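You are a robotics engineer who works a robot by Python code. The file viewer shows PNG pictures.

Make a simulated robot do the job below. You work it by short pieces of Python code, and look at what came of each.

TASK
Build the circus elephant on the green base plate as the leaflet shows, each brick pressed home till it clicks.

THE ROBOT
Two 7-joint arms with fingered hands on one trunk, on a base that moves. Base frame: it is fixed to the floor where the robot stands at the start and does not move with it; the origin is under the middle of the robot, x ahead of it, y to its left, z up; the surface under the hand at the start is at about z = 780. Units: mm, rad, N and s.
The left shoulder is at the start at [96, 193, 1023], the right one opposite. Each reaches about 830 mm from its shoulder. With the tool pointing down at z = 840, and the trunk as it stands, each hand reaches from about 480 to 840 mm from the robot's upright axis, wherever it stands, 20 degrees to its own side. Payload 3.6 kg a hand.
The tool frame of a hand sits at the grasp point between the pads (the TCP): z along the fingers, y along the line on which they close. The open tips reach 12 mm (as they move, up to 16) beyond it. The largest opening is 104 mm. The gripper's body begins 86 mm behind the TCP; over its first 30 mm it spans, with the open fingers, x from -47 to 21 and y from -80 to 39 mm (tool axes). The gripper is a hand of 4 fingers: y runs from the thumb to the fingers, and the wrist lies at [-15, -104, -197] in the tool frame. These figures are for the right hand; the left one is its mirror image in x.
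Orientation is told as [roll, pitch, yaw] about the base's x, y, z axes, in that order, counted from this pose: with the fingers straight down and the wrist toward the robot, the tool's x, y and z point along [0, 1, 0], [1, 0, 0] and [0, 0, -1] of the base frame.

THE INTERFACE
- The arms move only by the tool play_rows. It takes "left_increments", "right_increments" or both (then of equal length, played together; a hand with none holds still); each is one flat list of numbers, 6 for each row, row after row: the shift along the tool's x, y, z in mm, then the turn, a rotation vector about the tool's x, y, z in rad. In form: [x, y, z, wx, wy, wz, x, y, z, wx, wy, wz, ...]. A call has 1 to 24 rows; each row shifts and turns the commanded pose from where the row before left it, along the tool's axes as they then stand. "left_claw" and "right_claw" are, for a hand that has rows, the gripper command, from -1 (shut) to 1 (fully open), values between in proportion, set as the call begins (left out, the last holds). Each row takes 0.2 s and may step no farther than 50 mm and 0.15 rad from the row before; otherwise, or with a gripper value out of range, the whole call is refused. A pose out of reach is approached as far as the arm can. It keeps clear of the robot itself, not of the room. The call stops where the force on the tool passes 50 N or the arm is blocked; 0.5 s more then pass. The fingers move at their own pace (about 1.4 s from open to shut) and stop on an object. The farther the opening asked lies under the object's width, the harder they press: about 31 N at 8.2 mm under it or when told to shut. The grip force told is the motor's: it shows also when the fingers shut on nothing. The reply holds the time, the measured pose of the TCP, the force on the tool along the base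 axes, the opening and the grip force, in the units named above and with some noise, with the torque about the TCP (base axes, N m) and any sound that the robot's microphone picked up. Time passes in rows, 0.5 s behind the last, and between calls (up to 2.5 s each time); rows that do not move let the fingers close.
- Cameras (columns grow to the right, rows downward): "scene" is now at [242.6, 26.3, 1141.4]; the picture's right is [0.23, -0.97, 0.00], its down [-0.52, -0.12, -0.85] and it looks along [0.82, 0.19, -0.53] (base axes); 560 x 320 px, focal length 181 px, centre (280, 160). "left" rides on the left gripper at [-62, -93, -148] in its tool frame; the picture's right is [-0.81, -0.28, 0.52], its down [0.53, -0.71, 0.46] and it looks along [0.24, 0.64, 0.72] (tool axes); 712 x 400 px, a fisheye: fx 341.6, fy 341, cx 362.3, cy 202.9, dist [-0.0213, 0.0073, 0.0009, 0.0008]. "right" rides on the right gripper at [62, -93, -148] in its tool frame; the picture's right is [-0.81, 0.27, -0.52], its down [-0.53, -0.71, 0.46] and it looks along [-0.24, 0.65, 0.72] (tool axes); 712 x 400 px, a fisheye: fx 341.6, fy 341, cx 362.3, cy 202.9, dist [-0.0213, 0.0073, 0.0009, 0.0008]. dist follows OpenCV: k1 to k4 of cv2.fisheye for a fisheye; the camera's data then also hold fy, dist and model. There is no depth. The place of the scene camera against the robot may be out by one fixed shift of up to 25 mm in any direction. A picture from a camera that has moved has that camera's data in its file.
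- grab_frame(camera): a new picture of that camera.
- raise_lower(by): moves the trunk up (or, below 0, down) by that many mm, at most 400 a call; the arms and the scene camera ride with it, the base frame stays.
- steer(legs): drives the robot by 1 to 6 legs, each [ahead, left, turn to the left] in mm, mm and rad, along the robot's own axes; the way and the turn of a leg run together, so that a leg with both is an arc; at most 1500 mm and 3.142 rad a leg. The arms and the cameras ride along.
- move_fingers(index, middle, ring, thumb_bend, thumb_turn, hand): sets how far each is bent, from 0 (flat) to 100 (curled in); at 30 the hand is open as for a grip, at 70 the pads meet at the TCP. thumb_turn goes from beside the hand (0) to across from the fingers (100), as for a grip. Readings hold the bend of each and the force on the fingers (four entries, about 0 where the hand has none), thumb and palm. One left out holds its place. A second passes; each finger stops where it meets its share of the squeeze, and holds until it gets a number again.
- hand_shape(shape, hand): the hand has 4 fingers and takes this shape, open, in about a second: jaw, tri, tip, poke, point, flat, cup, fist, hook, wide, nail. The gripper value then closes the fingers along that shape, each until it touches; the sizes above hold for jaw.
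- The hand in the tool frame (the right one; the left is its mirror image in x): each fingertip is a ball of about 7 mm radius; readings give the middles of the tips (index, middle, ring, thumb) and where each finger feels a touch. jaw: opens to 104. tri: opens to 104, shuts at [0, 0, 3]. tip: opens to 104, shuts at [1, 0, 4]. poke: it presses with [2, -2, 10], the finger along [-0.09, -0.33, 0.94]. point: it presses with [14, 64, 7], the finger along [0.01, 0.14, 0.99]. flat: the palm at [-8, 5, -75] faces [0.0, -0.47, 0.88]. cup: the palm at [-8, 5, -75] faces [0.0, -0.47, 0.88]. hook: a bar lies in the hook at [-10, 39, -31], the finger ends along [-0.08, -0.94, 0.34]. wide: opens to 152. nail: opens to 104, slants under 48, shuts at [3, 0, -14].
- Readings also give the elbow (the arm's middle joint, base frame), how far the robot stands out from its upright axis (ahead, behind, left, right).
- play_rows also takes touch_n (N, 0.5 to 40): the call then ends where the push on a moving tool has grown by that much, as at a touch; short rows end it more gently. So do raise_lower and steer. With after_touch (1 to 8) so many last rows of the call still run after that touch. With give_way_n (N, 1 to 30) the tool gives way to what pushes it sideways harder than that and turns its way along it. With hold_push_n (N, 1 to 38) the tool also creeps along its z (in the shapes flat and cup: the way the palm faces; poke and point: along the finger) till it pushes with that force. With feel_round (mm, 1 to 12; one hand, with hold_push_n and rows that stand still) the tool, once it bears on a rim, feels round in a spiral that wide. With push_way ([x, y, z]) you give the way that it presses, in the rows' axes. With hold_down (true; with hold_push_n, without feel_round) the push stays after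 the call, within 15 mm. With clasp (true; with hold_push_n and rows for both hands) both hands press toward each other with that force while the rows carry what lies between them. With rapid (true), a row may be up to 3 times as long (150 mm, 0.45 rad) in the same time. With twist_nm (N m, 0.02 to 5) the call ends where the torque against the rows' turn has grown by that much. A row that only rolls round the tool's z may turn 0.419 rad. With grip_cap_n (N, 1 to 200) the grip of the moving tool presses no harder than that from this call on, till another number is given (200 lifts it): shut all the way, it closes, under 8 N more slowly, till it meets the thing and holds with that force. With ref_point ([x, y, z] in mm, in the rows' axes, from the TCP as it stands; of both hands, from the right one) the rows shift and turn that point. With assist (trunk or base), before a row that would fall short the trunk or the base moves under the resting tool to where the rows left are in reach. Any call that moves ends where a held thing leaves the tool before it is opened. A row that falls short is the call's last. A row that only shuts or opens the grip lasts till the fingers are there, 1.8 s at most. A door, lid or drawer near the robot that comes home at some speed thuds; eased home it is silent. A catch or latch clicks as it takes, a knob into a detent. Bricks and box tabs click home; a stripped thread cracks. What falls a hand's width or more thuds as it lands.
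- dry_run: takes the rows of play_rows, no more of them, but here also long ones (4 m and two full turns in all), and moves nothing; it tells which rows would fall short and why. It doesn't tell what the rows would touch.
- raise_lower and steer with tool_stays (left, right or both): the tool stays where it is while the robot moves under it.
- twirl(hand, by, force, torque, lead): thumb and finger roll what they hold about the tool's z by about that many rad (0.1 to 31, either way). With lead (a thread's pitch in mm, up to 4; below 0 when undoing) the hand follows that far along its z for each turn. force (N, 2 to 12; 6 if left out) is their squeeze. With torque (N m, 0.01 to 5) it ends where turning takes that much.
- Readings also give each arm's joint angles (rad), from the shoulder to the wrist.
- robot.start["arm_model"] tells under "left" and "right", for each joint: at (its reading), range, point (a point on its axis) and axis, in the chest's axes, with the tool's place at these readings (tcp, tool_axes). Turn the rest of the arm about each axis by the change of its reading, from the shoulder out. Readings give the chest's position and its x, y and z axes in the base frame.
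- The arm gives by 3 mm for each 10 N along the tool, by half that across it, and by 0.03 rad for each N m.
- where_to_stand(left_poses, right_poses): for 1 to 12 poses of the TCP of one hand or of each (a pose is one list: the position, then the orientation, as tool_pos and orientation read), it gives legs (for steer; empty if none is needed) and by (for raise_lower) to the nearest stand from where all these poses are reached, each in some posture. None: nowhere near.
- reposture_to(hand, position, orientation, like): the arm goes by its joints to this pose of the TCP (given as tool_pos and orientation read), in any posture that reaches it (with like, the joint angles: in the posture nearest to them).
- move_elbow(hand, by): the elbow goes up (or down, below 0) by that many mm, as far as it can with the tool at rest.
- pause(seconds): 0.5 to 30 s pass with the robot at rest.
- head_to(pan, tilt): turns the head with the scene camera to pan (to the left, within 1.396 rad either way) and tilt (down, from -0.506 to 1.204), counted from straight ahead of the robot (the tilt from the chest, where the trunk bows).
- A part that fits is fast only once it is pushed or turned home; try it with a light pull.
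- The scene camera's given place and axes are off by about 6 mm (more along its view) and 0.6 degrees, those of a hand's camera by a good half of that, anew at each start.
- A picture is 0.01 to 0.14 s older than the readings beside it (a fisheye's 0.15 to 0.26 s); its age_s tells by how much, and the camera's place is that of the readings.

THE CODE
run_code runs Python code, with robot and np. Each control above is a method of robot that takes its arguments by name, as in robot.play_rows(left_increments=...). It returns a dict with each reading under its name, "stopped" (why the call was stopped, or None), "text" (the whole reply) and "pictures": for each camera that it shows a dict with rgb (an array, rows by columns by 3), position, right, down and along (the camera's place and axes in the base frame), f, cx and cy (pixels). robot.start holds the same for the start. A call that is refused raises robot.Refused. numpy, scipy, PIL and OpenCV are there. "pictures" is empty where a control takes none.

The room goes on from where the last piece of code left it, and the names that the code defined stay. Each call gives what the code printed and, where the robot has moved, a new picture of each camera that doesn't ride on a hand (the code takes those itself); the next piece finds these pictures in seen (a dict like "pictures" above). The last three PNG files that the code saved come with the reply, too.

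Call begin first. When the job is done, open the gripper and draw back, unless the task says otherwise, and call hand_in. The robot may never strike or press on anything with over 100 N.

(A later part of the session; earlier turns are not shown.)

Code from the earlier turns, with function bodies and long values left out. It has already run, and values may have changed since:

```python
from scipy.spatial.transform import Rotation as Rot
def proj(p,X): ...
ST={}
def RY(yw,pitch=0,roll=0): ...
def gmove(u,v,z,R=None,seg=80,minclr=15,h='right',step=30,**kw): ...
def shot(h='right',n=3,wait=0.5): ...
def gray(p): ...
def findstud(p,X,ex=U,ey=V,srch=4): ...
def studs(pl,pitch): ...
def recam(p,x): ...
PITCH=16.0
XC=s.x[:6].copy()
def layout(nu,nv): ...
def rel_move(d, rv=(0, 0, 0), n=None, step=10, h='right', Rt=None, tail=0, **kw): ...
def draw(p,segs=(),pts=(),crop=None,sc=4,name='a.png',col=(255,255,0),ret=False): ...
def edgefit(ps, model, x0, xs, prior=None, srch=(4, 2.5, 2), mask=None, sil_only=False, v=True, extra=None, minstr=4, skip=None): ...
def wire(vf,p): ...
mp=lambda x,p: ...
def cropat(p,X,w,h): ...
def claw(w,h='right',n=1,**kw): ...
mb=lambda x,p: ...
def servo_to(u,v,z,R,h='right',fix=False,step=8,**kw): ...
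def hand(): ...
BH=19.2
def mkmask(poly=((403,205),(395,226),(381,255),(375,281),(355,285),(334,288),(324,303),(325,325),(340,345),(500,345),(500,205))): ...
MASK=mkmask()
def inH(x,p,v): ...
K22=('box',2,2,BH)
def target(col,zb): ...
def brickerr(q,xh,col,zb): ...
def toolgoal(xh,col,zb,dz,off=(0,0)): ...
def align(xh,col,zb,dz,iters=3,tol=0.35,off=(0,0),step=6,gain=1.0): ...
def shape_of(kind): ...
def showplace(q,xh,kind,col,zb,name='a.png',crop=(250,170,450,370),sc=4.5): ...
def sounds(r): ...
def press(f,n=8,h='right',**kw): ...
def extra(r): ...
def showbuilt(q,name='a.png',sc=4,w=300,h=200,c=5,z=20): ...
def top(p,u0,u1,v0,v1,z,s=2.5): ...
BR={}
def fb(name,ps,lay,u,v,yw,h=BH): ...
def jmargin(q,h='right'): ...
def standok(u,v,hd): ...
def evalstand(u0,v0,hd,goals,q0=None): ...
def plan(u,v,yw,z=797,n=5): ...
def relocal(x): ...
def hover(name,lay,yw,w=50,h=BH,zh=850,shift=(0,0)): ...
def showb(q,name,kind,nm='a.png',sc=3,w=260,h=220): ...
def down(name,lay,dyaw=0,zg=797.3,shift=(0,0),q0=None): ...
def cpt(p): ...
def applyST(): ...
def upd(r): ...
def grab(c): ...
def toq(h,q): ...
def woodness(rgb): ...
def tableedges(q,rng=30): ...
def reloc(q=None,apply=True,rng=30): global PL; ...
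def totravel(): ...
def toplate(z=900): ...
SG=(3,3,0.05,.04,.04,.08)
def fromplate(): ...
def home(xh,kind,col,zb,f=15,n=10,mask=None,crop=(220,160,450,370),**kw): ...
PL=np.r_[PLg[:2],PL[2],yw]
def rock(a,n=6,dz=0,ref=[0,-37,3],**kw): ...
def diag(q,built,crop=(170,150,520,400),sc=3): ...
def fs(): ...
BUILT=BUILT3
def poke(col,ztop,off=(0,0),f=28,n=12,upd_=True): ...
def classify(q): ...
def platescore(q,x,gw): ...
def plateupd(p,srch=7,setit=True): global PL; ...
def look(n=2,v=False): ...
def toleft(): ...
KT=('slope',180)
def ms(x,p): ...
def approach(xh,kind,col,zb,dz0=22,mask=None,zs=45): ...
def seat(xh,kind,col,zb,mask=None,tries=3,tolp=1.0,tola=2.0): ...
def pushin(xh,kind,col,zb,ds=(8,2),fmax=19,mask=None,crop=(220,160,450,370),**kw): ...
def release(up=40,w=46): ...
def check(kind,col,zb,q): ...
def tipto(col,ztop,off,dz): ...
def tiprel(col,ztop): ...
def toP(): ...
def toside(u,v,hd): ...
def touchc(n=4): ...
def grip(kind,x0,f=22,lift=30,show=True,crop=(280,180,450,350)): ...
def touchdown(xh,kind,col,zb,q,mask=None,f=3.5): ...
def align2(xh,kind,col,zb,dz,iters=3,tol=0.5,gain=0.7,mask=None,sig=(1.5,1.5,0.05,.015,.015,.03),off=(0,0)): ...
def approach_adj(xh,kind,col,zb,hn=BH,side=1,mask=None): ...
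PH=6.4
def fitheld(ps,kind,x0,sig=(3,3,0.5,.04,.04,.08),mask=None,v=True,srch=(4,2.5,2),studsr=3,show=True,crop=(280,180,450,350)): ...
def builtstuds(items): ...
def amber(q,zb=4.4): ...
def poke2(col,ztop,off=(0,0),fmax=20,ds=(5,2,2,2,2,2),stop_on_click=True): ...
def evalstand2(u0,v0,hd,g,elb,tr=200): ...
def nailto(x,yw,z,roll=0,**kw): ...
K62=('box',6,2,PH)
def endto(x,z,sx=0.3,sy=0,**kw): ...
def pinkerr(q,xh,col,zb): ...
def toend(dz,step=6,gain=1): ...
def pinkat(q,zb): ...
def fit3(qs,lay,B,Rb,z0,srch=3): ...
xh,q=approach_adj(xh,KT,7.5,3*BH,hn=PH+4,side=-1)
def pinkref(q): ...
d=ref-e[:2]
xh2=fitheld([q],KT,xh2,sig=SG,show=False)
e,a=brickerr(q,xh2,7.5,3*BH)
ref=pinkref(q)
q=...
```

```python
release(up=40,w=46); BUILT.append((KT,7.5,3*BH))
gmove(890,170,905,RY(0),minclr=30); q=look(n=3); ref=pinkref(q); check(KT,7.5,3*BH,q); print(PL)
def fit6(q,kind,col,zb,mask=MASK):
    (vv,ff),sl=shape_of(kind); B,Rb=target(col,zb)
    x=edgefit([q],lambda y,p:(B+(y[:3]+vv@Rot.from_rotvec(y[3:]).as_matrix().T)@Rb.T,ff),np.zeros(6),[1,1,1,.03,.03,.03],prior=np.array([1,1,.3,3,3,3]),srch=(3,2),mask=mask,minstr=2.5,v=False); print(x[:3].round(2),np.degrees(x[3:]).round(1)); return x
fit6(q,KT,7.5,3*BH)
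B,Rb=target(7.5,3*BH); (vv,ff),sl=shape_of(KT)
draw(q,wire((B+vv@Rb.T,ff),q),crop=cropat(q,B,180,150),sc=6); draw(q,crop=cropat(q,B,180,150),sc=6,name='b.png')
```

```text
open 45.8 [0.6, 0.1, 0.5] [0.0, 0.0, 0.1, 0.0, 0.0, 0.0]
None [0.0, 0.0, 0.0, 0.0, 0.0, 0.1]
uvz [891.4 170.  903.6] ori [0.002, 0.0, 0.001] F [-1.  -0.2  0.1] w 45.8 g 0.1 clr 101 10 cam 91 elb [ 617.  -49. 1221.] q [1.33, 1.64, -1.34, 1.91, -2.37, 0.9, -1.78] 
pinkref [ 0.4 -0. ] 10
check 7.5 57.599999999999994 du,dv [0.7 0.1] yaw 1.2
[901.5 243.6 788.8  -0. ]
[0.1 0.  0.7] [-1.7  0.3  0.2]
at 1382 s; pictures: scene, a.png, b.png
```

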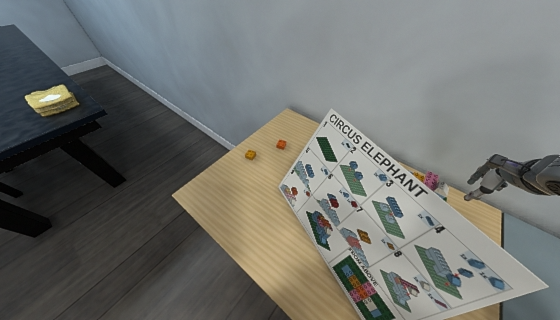

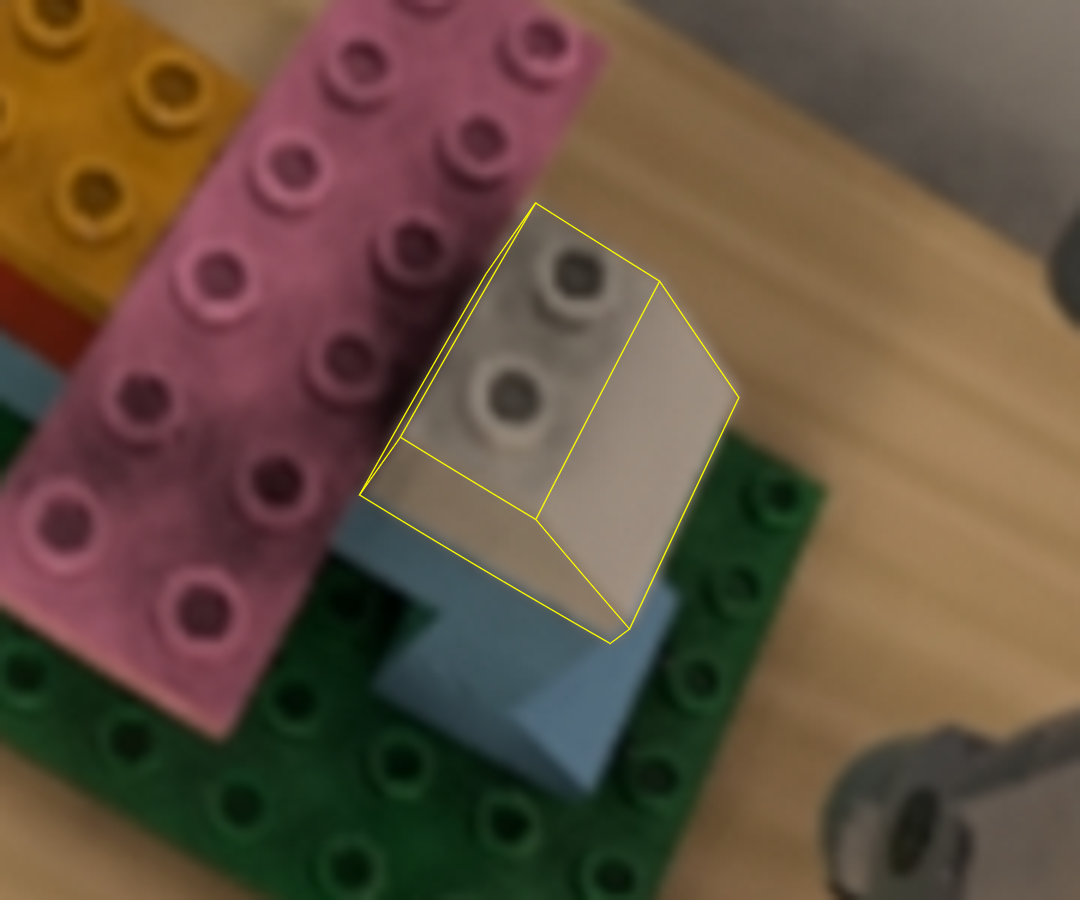

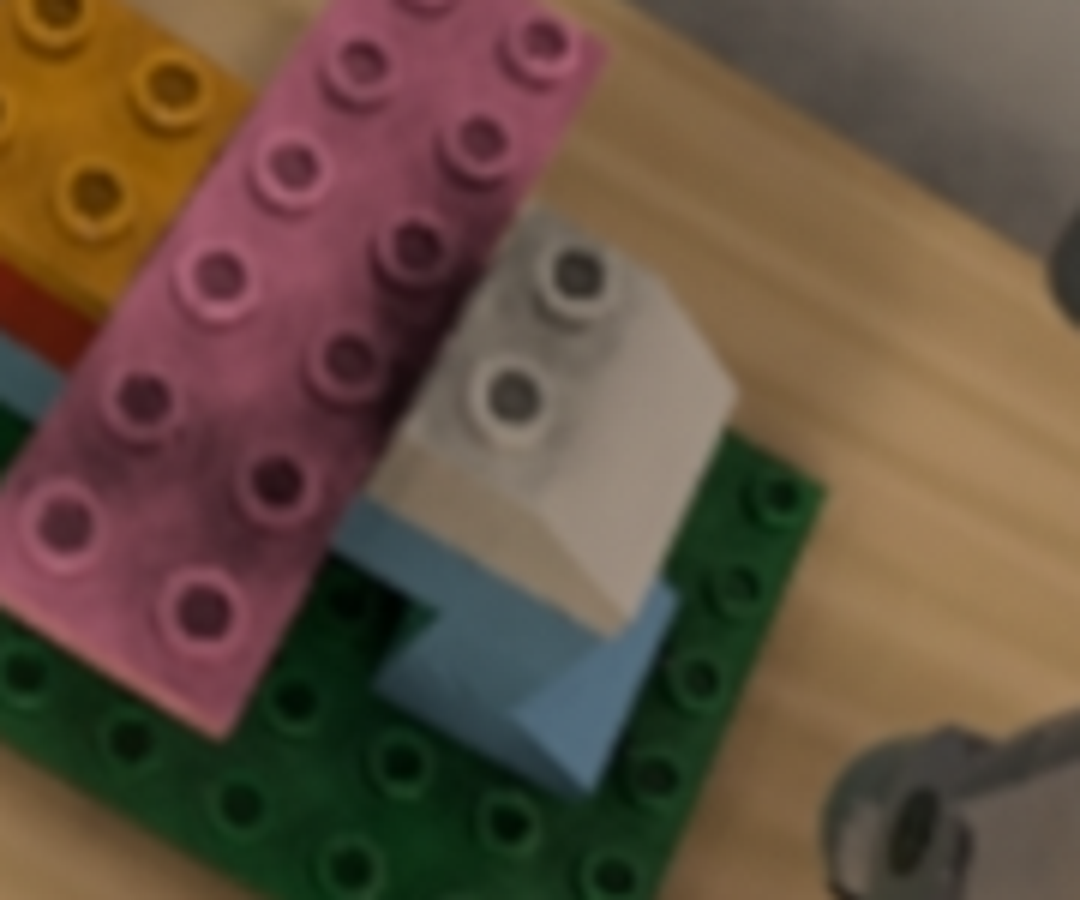

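```python
gmove(890,195,945,RY(0),minclr=30)
r=upd(robot.hand_shape(shape='tri',hand='right')); claw(50,n=2,grip_cap_n=25)
print(fromplate())
print(np.degrees(BR['o22'][3])); 
if BR['o22'][3]>0: BR['o22'][3]-=np.pi/2
plan(787.7,716.7,np.degrees(BR['o22'][3]),n=5)
print([ (round(o[0],1),round(o[1]),round(o[2],2),np.round(o[4],2).tolist()) for o in evalstand(450,1130,-58,[(787.7,716.7,797,-71.2)])])
```

```text
uvz [888.2 194.3 946.3] ori [0.002, 0.0, 0.001] F [-0.1 -0.3  0.3] w 45.8 g 0.1 clr 111 10 cam 91 elb [ 622.  -46. 1221.] q [1.38, 1.63, -1.25, 1.97, -2.3, 1.05, -1.83] 
uvz [ 874.2  226.9 1001.2] ori [-0.005, -0.005, -0.001] F [-0.1  0.1  0.1] w 49.6 g 0.0 clr 119 13 cam 91 elb [ 626.  -44. 1220.] q [1.46, 1.59, -1.13, 2.06, -2.22, 1.27, -1.86] 
uvz [ 835.   261.2 1152.4] ori [0.0, -0.005, 0.209] F [ 0.4 -0.2  0.8] w 49.6 g 0.0 clr 147 3 cam 91 elb [ 645.  -21. 1228.] q [1.69, 1.49, -0.81, 2.09, -1.92, 1.66, -2.17] 
uvz [ 796.3  365.6 1158.4] ori [0.005, -0.008, 0.516] F [ 1.3  0.2 -0.9] w 49.6 g 0.0 clr 124 4 cam 91 elb [ 692.   46. 1216.] q [1.81, 1.23, -0.88, 2.1, -1.91, 1.68, -2.23] 
True
18.842006133680474
[544, 1163, -66] (102, np.float64(0.2), [1.99, 0.3, -2.37, 1.76, -2.44, 1.12, -0.85])
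[412, 1130, -36] (102, np.float64(0.2), [1.99, 0.61, -2.37, 1.75, -2.34, 1.21, -0.73])
[484, 1149, -51] (102, np.float64(0.19), [1.99, 0.46, -2.37, 1.79, -2.4, 1.19, -0.77])
[441, 1205, -36] (102, np.float64(0.19), [2.0, 0.82, -2.37, 1.73, -2.42, 1.1, -0.87])
[532, 1214, -51] (102, np.float64(0.19), [1.99, 0.7, -2.38, 1.81, -2.51, 1.1, -0.89])
[(np.float64(0.0), 102, np.float64(0.2), [1.99, 0.18, -2.37, 1.58, -2.26, 1.12, -0.83])]
at 1391 s; pictures: scene
```

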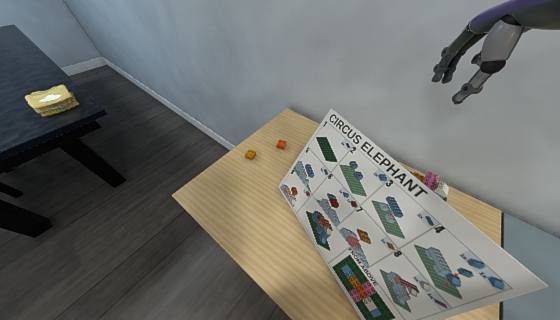

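```python
toside(470,1150,-58)
ok=gmove(780,740,1000,RY(-71),minclr=40)
q=recam(shot(),XC); gray(q); 
try: reloc(q)
except Exception as e: print(e)
ok=ok and gmove(780,725,900,RY(-71),minclr=40)
q=recam(shot(),XC); gray(q)
showb(q,'o22',K22,w=500,h=360,sc=2.5)
```

```text
base [132.1 402.4   0. ] 24.4 None 1393.2
base [106.9 895.8   0. ] -8.7 None 1399.0
base [ 204.5 1040.2    0. ] -61.1 None 1403.8
base [ 472.5 1152.4    0. ] -57.8 None 1407.3
uvz [ 612.2  609.2 1158.1] ori [0.003, -0.008, -0.92] F [ 0.4 -0.4  0.2] w 49.6 g 0.1 clr 175 16 cam 91 elb [ 282.  672. 1214.] q [1.81, 1.23, -0.88, 2.1, -1.91, 1.68, -2.23] 
uvz [779.5 740.4 999.7] ori [0.0, 0.001, -1.24] F [ 0.6  0.3 -0.5] w 49.6 g 0.1 clr 125 16 cam 91 elb [ 489.  673. 1190.] q [1.86, 0.57, -1.51, 1.99, -2.28, 1.81, -1.32] 
reloc {'back': 56, 'right': 0, 'left': 14, 'front': 0} [-5.1 -2.4] -0.44 med 0.26
uvz [780.6 722.4 902.3] ori [-0.001, -0.001, -1.238] F [-1.2  0.2  0.8] w 49.6 g 0.1 clr 98 16 cam 91 elb [ 482.  683. 1145.] q [1.71, 0.56, -1.63, 1.87, -2.47, 1.62, -1.3]
at 1414 s; pictures: scene, a.png
```

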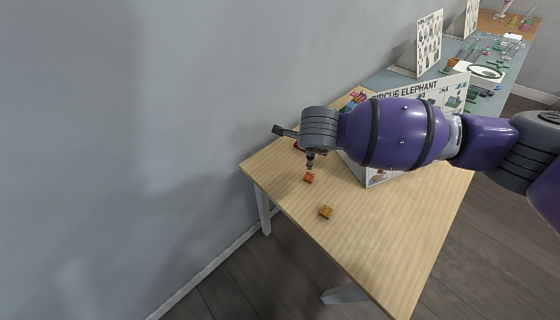

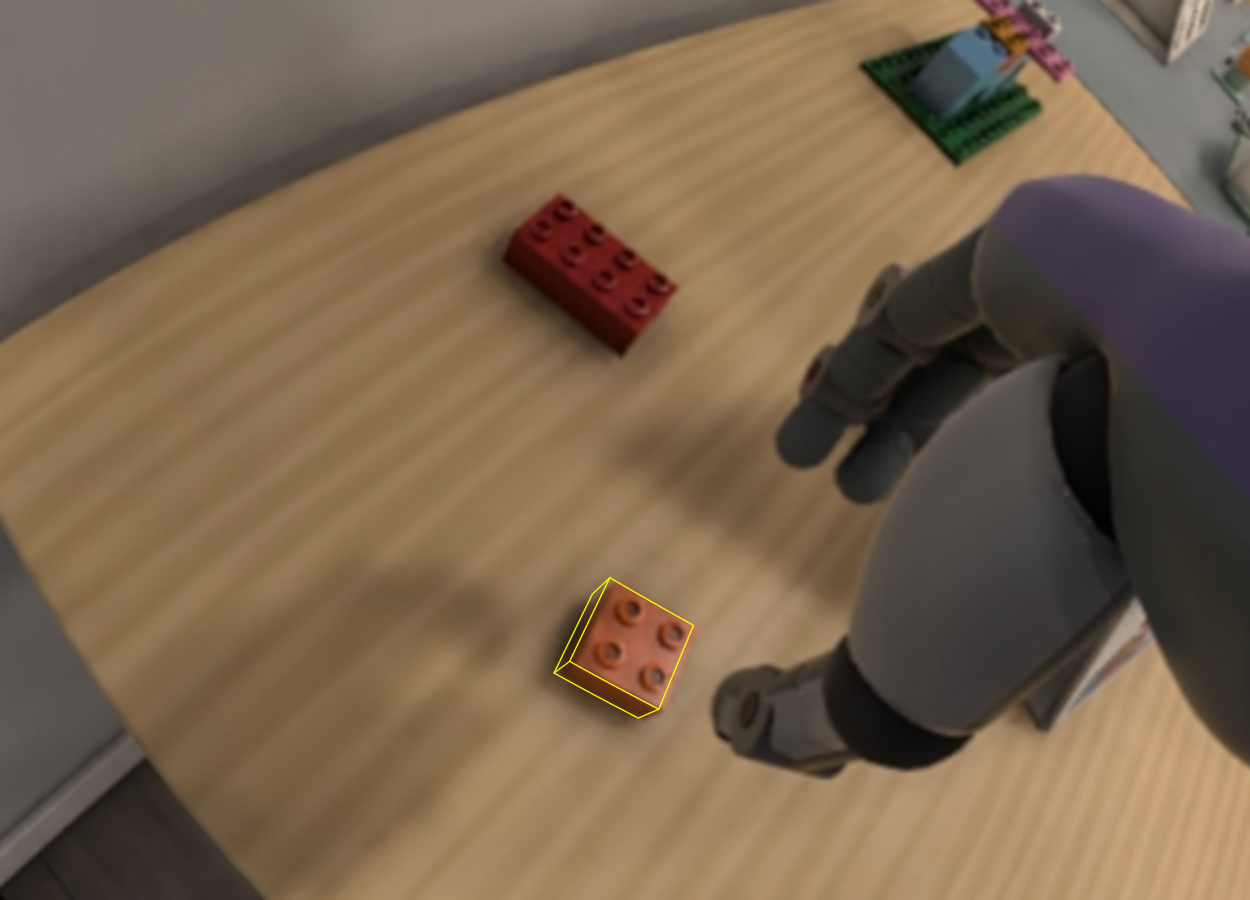

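```python
L22=layout(2,2)
q,ok=hover('o22',L22,np.degrees(BR['o22'][3]),w=50,zh=850)
q,ok2=down('o22',L22,shift=(1.5,0),zg=797.3)
if ok and ok2:
    xh,q2=grip(K22,[-1.5,0,0,0,0,0],f=22)
```

```text
uvz [788.8 717.3 905. ] ori [0.001, 0.001, -1.238] F [-0.1  0.1 -0.5] w 49.6 g 0.0 clr 96 16 cam 91 elb [ 482.  680. 1148.] q [1.71, 0.55, -1.63, 1.84, -2.47, 1.61, -1.32] 
uvz [772.6 720.4 848. ] ori [-0.002, 0.003, -1.246] F [ 0.1 -0.3  0.2] w 49.6 g 0.0 clr 93 16 cam 91 elb [ 475.  694. 1119.] q [1.62, 0.56, -1.69, 1.81, -2.57, 1.54, -1.25] 
fit [785.87, 713.81, 801.8] yaw -70.67 n 4 rms 0.19
fit [785.71, 715.56, 801.8] yaw -71.91 n 4 rms 0.3
uvz [785.9 713.4 799.4] ori [-0.001, -0.001, -1.233] F [-0.3  0.4 -0.1] w 49.6 g 0.0 clr 98 16 cam 91 elb [ 485.  701. 1095.] q [1.55, 0.5, -1.73, 1.64, -2.64, 1.41, -1.25] 
tool [786.3 715.1 797.9] [ -0.2  -0.1 -70.7] brick [786.2 714.1]
{'wrist_force': [-0.4, -0.5, 0.0], 'moment': [0.0, 0.02, 0.01], 'width': 23.6, 'finger_force': 22.3, 'bend': [61.0, 62.0, 100.0, 58.0, 100.0], 'finger forces': [11.3, 9.8, 0.1, 0.0, 21.1, 0.0], 'fingertips': [[8.8, 17.7, 3.2], [-8.5, 19.7, 3.0], [-24.8, -4.2, -65.5], [-0.8, -22.5, 2.6]], 'touch': [[9.0, 13.9, 4.1], [-8.6, 14.3, 3.5], None, [0.5, -18.5, 3.3]]} []
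touch centre -2.0375000000000005
held [-0.42, -1.33, -20.26] rot deg [-0.57, 0.07, 1.23] studs 2 res [ 0.1 -0.  -0.6  0.3]
at 1429 s; pictures: scene, a.png
```

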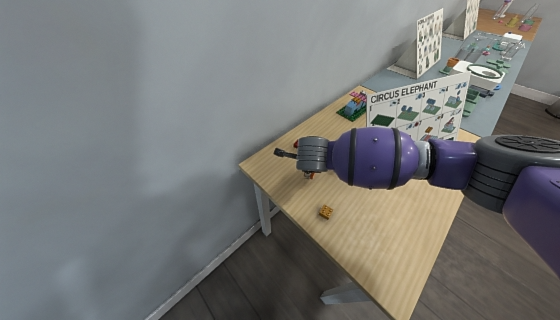

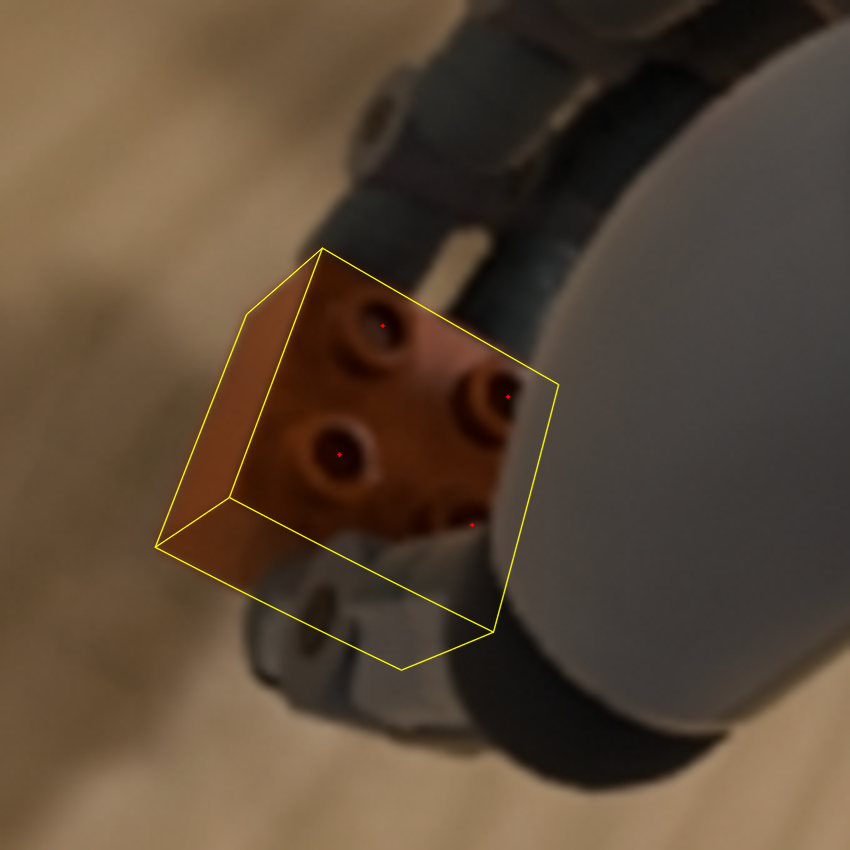

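```python
print(totravel()); fs()
toP(); fs()
ok=toplate(945)
p=shot(n=2); q=recam(p,XC); gray(q); xh=fitheld([q],K22,xh,sig=SG,show=False); hand()
q=look(v=True); print(PL); showbuilt(q,c=5,z=50,w=320,h=260,sc=3.5)
```

```text
uvz [788.  713.3 950.3] ori [0.001, -0.003, -1.233] F [ 0.4 -0.3 -0.2] w 23.1 g 22.2 clr 96 16 cam 91 elb [ 482.  677. 1167.] q [1.79, 0.57, -1.58, 1.89, -2.39, 1.67, -1.35] 
uvz [ 611.6  612.  1157.9] ori [0.006, 0.001, -0.927] F [-1.3  0.2  0.6] w 23.2 g 22.2 clr 177 16 cam 91 elb [ 272.  677. 1247.] q [2.12, 1.26, -1.25, 2.09, -1.84, 1.58, -2.19] 
True
[10.8, 10.2, 0.0, 0.0, 21.0, 0.0] [-1.2, 0.5, 0.6] [[8.1, 14.3, 3.3], [-8.8, 14.5, 3.9], None, [-0.8, -18.0, 3.2]]
base [ 197.4 1040.     0. ] -59.9 None 1439.2
base [101.2 928.5   0. ] -59.9 None 1441.4
base [103.8 333.    0. ] 24.8 None 1449.9
base [204.3 297.8   0. ] 24.8 None 1451.8
base [246.6 295.8   0. ] 24.9 None 1453.0
uvz [ 797.1  372.5 1158.4] ori [0.006, 0.002, 0.523] F [ 0.4 -0.2  0.4] w 22.9 g 22.1 clr 135 16 cam 91 elb [ 686.   39. 1243.] q [2.12, 1.26, -1.25, 2.09, -1.85, 1.58, -2.18] 
[11.5, 8.9, 0.0, 0.0, 20.3, 0.0] [0.3, -0.3, 0.4] [[8.7, 14.6, 3.9], [-9.2, 13.8, 4.1], None, [0.9, -16.5, 3.2]]
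uvz [ 850.1  259.8 1148. ] ori [0.006, 0.0, 0.172] F [-0.7  1.4  0. ] w 22.9 g 21.7 clr 150 3 cam 91 elb [ 648.  -22. 1233.] q [2.06, 1.5, -1.22, 2.05, -1.93, 1.62, -2.15] 
uvz [ 877.5  224.6 1001.3] ori [0.002, -0.005, 0.003] F [ 0.2 -0.5 -0.1] w 22.8 g 22.0 clr 124 13 cam 91 elb [ 629.  -42. 1222.] q [1.75, 1.6, -1.42, 2.05, -2.22, 1.26, -1.87] 
uvz [897.3 200.2 947.2] ori [0.0, -0.005, -0.004] F [-0.5 -0.   0. ] w 22.8 g 21.7 clr 113 10 cam 91 elb [ 630.  -43. 1215.] q [1.64, 1.6, -1.49, 1.94, -2.3, 1.07, -1.84] 
held [-0.35, -1.13, -20.26] rot deg [0.4, 0.2, 1.53] studs 2 res [ 0.1 -0.   0.1 -0.1]
{'wrist_force': [0.6, 0.3, -1.1], 'moment': [-0.02, -0.01, 0.02], 'width': 22.8, 'finger_force': 21.9, 'bend': [62.0, 62.0, 100.0, 58.0, 100.0], 'finger forces': [12.0, 8.8, 0.0, 0.0, 20.9, 0.0], 'fingertips': [[8.5, 17.7, 3.5], [-8.4, 17.9, 3.0], [-24.8, -4.2, -65.5], [0.0, -22.4, 2.9]], 'touch': [[9.1, 13.0, 3.8], [-9.1, 15.3, 3.9], None, [0.1, -17.2, 3.6]]} []
platefix n 20 rms 0.18 dx [-0.9 -1.4  0.1] [-0.0036, 0.0021, -0.0029]
[894.5 241.6 788.8  -0. ]
at 1460 s; pictures: scene, a.png
```

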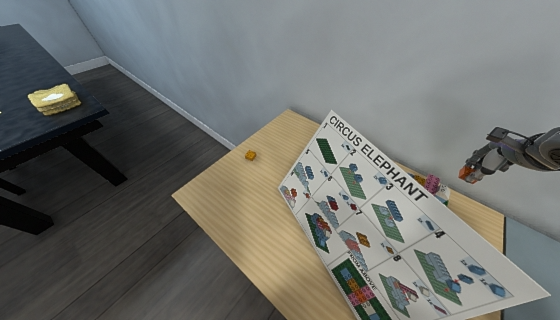

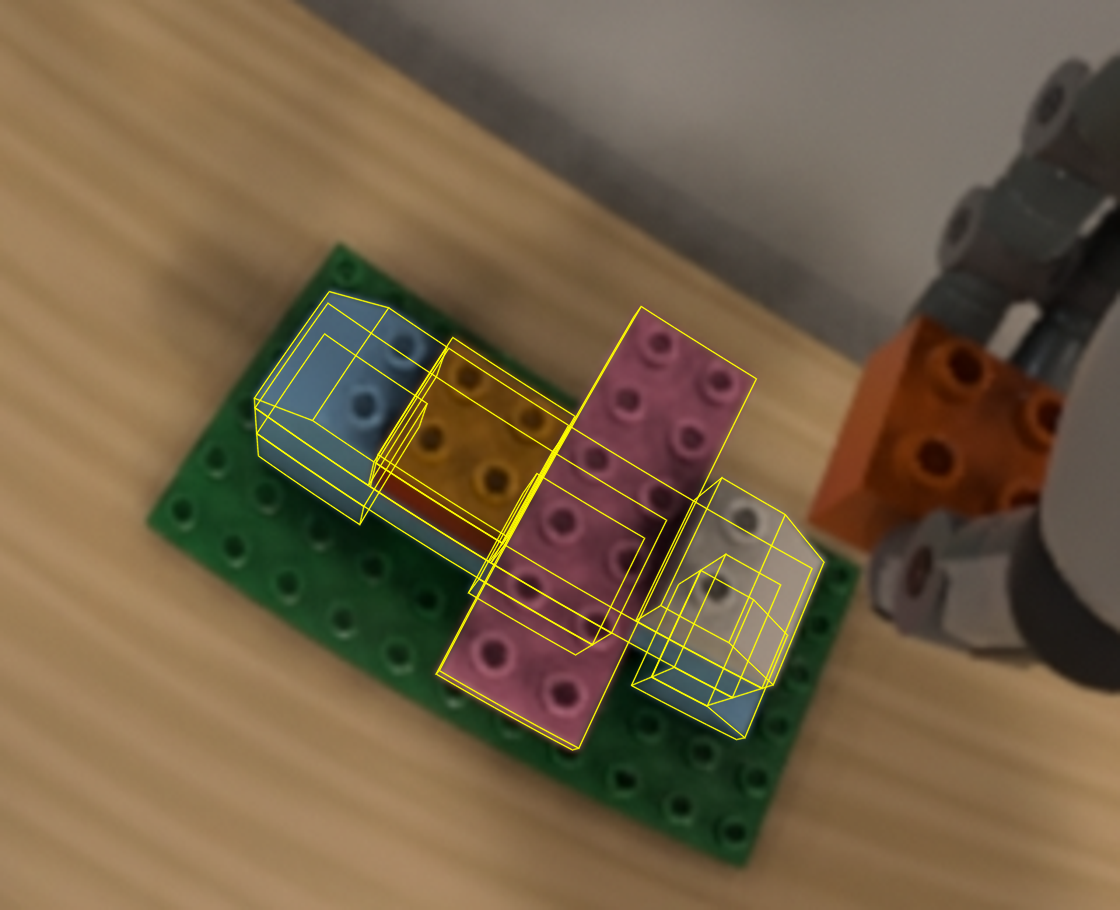

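```python
ZO=3*BH+PH
xh[2]=-19.6
xh,q=approach_adj(xh,K22,5.5,ZO,hn=15,side=1)
e,a=brickerr(q,xh,5.5,ZO)
r=rel_move([-0.5*e[0],-0.5*(e[1]-0.3),-1.0],n=1); r=rel_move([0,0,-e[2]],step=0.8,touch_n=3.5)
q=look(); xh2=fitheld([q],K22,xh,sig=SG,show=False); e,a=brickerr(q,xh2,5.5,ZO); ref=pinkref(q); print('at touch',e.round(2),a.round(2),ST['right_mean force']); hand()
showplace(q,xh2,K22,5.5,ZO,crop=(240,170,450,370),sc=5)
```

```text
held [-0.86, -0.98, -19.6] rot deg [0.26, 0.53, 1.4] studs 2 res [ 0.1 -0.   0.2  0.1]
uvz [893.7 238.8 907.3] ori [0.005, -0.012, -0.039] F [ 0.4 -0.1  0.7] w 22.8 g 22.6 clr 87 10 cam 91 elb [ 654.  -11. 1201.] q [1.7, 1.46, -1.65, 1.91, -2.42, 1.09, -1.65] 
 err [-0.08, 5.31, 39.21] [0.43, 0.7, 0.08] held [-0.87, -0.99] [0.3, 0.5, 1.4]
 err [-1.08, 2.46, 24.14] [-0.51, -0.6, -1.92] held [-1.16, -0.51] [0.3, 0.3, -0.6]
 err [0.34, 3.13, 23.74] [0.02, -0.09, -0.47] held [-1.23, -0.6] [0.4, 0.5, -0.4]
 err [0.29, 2.53, 23.92] [0.24, 0.08, 0.79] held [-1.18, -1.06] [0.6, 0.6, 0.8]
 err [0.37, 1.54, 7.43] [-0.53, -0.14, -0.16] held [-1.09, -1.16] [0.3, 0.7, 0.9]
 err [0.47, 1.53, 7.73] [-0.44, -0.14, -0.22] held [-1.12, -1.13] [0.4, 0.7, 0.9]
 err [-0.71, 0.58, 7.52] [0.01, -0.0, -0.32] held [-1.21, -1.03] [0.6, 0.9, 0.8]
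 err [0.64, 1.05, 7.37] [0.23, 0.29, 0.38] held [-1.17, -1.04] [0.6, 0.8, 0.9]
 err [-0.36, 0.43, 7.31] [0.29, 0.18, 0.41] held [-1.18, -1.0] [0.7, 0.8, 1.0]
held [-1.17, -1.16, -19.63] rot deg [-0.13, 0.84, 0.7] studs 2 res [-0.   0.1  0.1 -0.2]
pinkref [-0.1  0.1] 1
at touch [0.1 0.1 3. ] [-0.5  0.1  0.2] [0.14, -0.7, 0.75]
{'wrist_force': [-1.2, 0.2, 0.9], 'moment': [-0.03, -0.01, -0.02], 'width': 21.6, 'finger_force': 22.6, 'bend': [62.0, 62.0, 100.0, 59.0, 100.0], 'finger forces': [11.1, 9.2, 0.1, 0.1, 20.2, 0.0], 'fingertips': [[8.5, 17.7, 3.5], [-8.4, 17.9, 3.0], [-24.8, -4.2, -65.5], [0.3, -22.4, 2.7]], 'touch': [[9.0, 14.5, 4.5], [-9.2, 13.6, 4.0], None, [0.0, -17.9, 2.7]]} []
at 1473 s; pictures: scene, a.png
```

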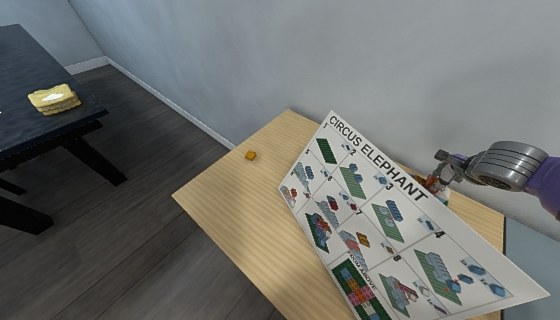

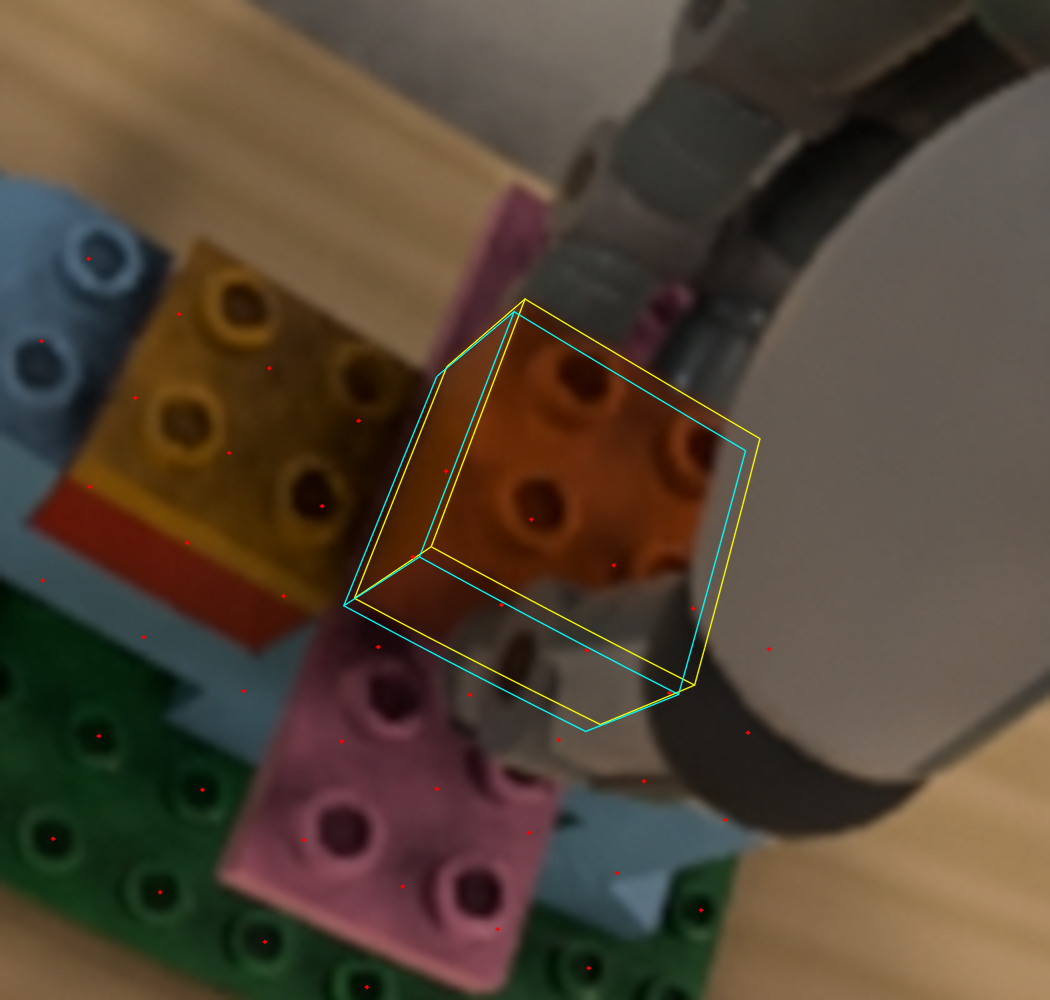

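```python
r,xh3,q=pushin(xh2,K22,5.5,ZO,ds=(5,2,2),fmax=16)
```

```text
F [-1.5, -0.1, 8.4] 22.1
F [-2.5, -0.6, 10.4] 22.1
F [-2.1, -1.0, 11.9] 22.1
uvz [897.5 233.4 866.8] ori [-0.003, -0.02, -0.03] F [-1.8 -1.5 11.9] w 22.1 g 22.0 clr 72 10 cam 91 elb [ 663.   -4. 1188.] q [1.61, 1.42, -1.68, 1.84, -2.52, 1.0, -1.57] 
{'wrist_force': [-2.1, -1.0, 11.9], 'moment': [0.0, 0.06, 0.01], 'width': 22.1, 'finger_force': 22.0, 'bend': [62.0, 62.0, 100.0, 58.0, 100.0], 'finger forces': [11.0, 9.5, 0.0, 0.1, 22.9, 0.1], 'fingertips': [[8.9, 17.4, 4.1], [-9.2, 18.7, 2.4], [-24.8, -4.2, -65.5], [0.4, -23.1, 2.9]], 'touch': [[9.0, 13.3, 4.3], [-9.3, 14.5, 2.8], None, [0.5, -18.9, 3.0]]} []
held [-0.98, -1.0, -19.63] rot deg [0.73, 0.2, 1.16] studs 2 res [-0.   0.2  0.  -0.2]
pressed [0.5, 0.85, -0.2] [0.27, -1.12, 0.43] [-2.64, -0.68, 10.33]
at 1476 s; pictures: scene, a.png
```

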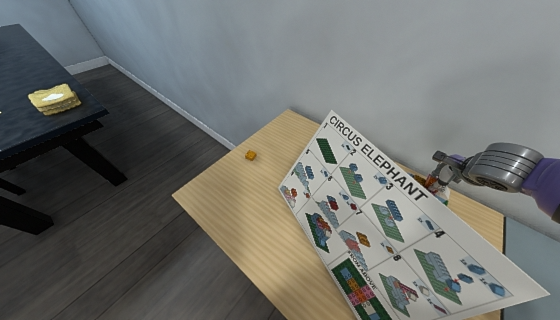

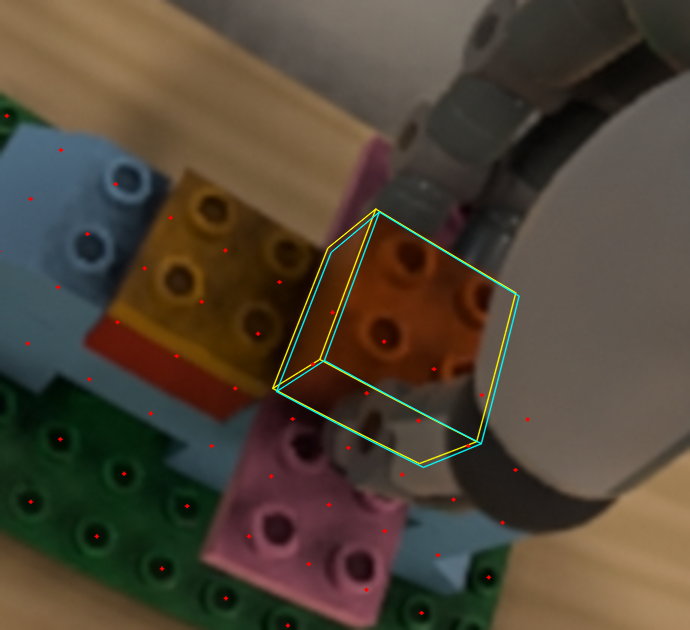

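```python
r,xh3,q=pushin(xh3,K22,5.5,ZO,ds=(2,2),fmax=17)
```

```text
F [-3.0, 0.5, 13.6] 22.1
F [-3.4, 0.0, 17.8] 22.7
uvz [897.4 233.1 866.3] ori [0.001, -0.018, -0.028] F [-3.3 -0.9 17.8] w 22.7 g 21.6 clr 74 10 cam 91 elb [ 663.   -4. 1188.] q [1.6, 1.42, -1.68, 1.84, -2.52, 1.0, -1.57] 
{'wrist_force': [-3.4, 0.0, 17.8], 'moment': [0.08, 0.2, -0.01], 'width': 22.7, 'finger_force': 21.6, 'bend': [62.0, 62.0, 100.0, 58.0, 100.0], 'finger forces': [11.4, 10.2, 0.0, 0.0, 28.8, 0.0], 'fingertips': [[8.9, 17.4, 4.1], [-9.2, 18.7, 2.4], [-24.8, -4.2, -65.5], [0.4, -23.1, 2.9]], 'touch': [[9.3, 14.4, 4.2], [-9.6, 14.0, 3.4], None, [1.7, -20.2, 5.5]]} []
held [-0.76, -0.7, -19.63] rot deg [1.42, 0.07, 1.1] studs 2 res [-0.   0.1 -0.  -0.6]
pressed [0.92, 0.74, -0.88] [1.26, -0.95, 0.34] [-2.46, -0.07, 17.31]
at 1478 s; pictures: scene, a.png
```

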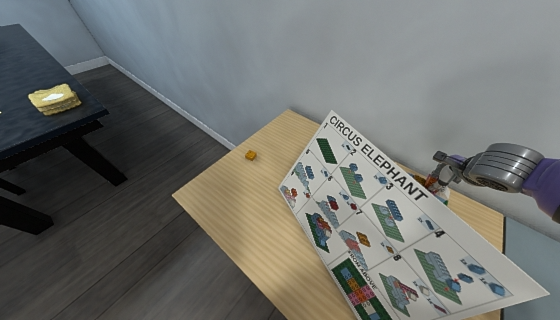

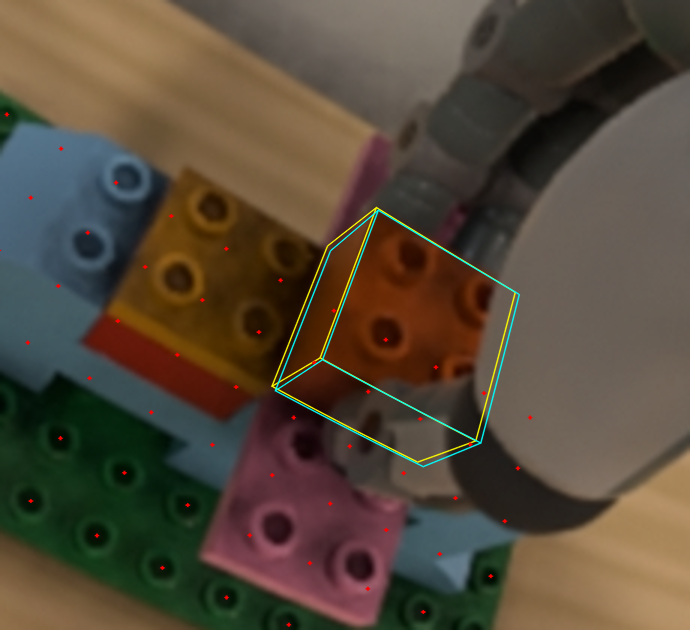

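```python
release(up=40,w=46)
gmove(885,200,925,RY(0),minclr=30)
r=upd(robot.hand_shape(shape='poke',hand='right'))
q=look(n=3); ref=pinkref(q); check(K22,5.5,ZO,q); check(KT,7.5,3*BH,q); print(PL)
fit6(q,K22,5.5,ZO)
B,Rb=target(5.5,ZO); (vv,ff),sl=shape_of(K22)
draw(q,wire((B+vv@Rb.T,ff),q),crop=cropat(q,B,200,170),sc=5.5)
```

```text
open 46.1 [0.5, -0.3, 0.4] [0.1, 0.0, 0.0, 0.1, 0.0, 0.0]
None [0.0, 0.0, 0.0, 0.0, 0.0, 0.0]
uvz [885.3 200.4 923.9] ori [-0.006, 0.0, -0.0] F [-0.3 -0.2  0. ] w 46.1 g 0.1 clr 97 10 cam 91 elb [ 626.  -41. 1215.] q [1.66, 1.6, -1.59, 1.97, -2.37, 1.03, -1.77] 
pinkref [ 0.6 -0.4] 6
check 5.5 63.99999999999999 du,dv [0.9 0.1] yaw 0.3
check 7.5 57.599999999999994 du,dv [ 0.7 -0.2] yaw -0.2
[895.8 241.5 788.8  -0. ]
[ 1.1 -0.7  0.3] [-2.4 -1.6  0.1]
at 1487 s; pictures: scene, a.png
```

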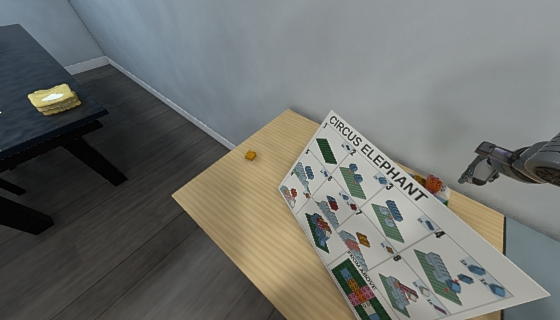

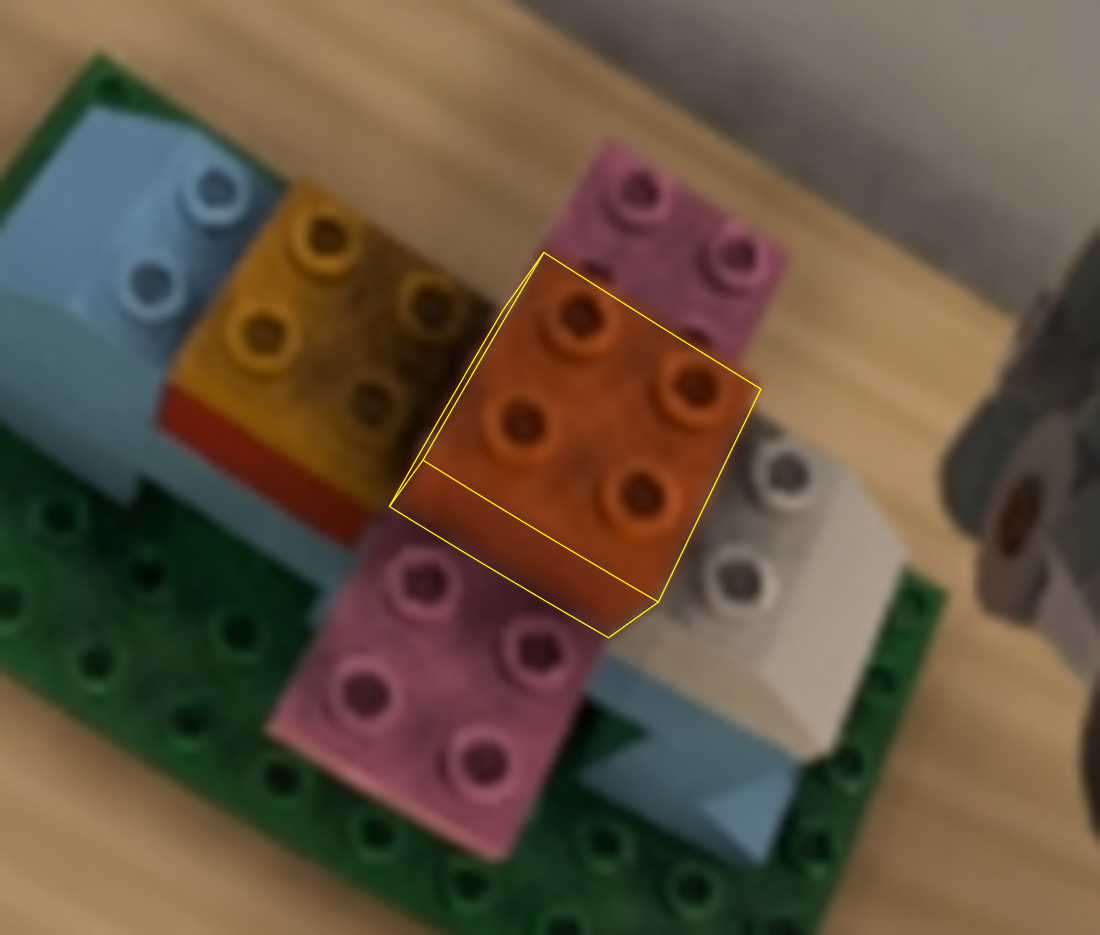

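```python
got,q=poke2(5.5,ZO+BH,off=(0.5,-0.5),fmax=19); print('click',got)
gmove(885,200,925,RY(0),minclr=30)
q=look(n=3); ref=pinkref(q); check(K22,5.5,ZO,q); check(KT,7.5,3*BH,q); print(PL)
B,Rb=target(5.5,ZO)
draw(q,wire((B+vv@Rb.T,ff),q),crop=cropat(q,B,200,170),sc=5.5)
```

```text
uvz [893.7 228.  902.6] ori [0.008, 0.003, -0.014] F [-0.4 -0.6 -0.2] w 0.0 g 0.0 clr 89 10 cam 91 elb [ 651.  -19. 1204.] q [1.63, 1.49, -1.6, 1.9, -2.4, 1.04, -1.69] 
tip [-1.2 -2.2 12.4] touch [[-4.0, -4.1, 6.3], None, None, None] F [0.1 0.3 0.7] plate [893.4 240.9] -0.8
  F [ 1.6 -0.4  7.7]
>>> HEARD click
  F [-1.1 -2.8 11.5]
tip [-1.9 -1.4 11.1] touch [[0.6, 1.3, 2.1], None, None, None] F [-1.2 -1.7 12.6] plate [893.6 239.6] -1.0
[0.0, 0.1, 0.1, 0.0, 0.0, 0.0] [-0.4, 0.0, 0.6] None
[0.0, 0.0, 0.0, 0.0, 0.0, 0.0] [0.2, -0.2, 0.2] None
click True
uvz [885.  200.4 923.5] ori [0.001, -0.006, -0.002] F [ 0.   0.2 -0.1] w 0.0 g 0.1 clr 96 10 cam 91 elb [ 629.  -43. 1212.] q [1.62, 1.6, -1.55, 1.97, -2.38, 1.03, -1.75] 
Traceback (most recent call last):
  File "code70", line 21, in look
    with contextlib.redirect_stdout(io.StringIO()): plateupd(p)
                                                    ~~~~~~~~^^^
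  File "code70", line 17, in plateupd
    return _plateupd(p,srch=6)
  File "code38", line 13, in plateupd
    s=least_squares(f,x[[0,1,3]],loss='cauchy',f_scale=1,x_scale=[1,1,.01]); x[[0,1,3]]=s.x
  File "code38", line 12, in <lambda>
    f=lambda y:(proj(q,studs([y[0],y[1],PL[2],y[2]],PITCH)[I])-np.array(uv)).ravel()
                ~~~~~~~~~~~~~~~~~~~~~~~~~~~~~~~~~~~~~~~~~~~~~~^~~~~~~~~~~~~
ValueError: operands could not be broadcast together with shapes (0,2) (0,)
at 1501 s; pictures: scene
```

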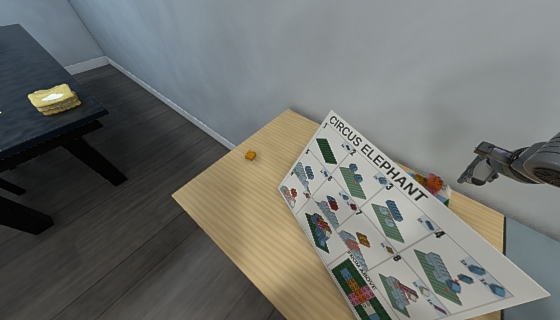

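```python
BUILT.append((K22,5.5,ZO)); print(PL)
p=shot(n=3); q=recam(p,XC); draw(q,pts=studs(PL,PITCH),sc=2,name='r.png')
```

```text
[893.6 239.6 788.8  -0. ]
at 1501 s; pictures: scene, r.png
```

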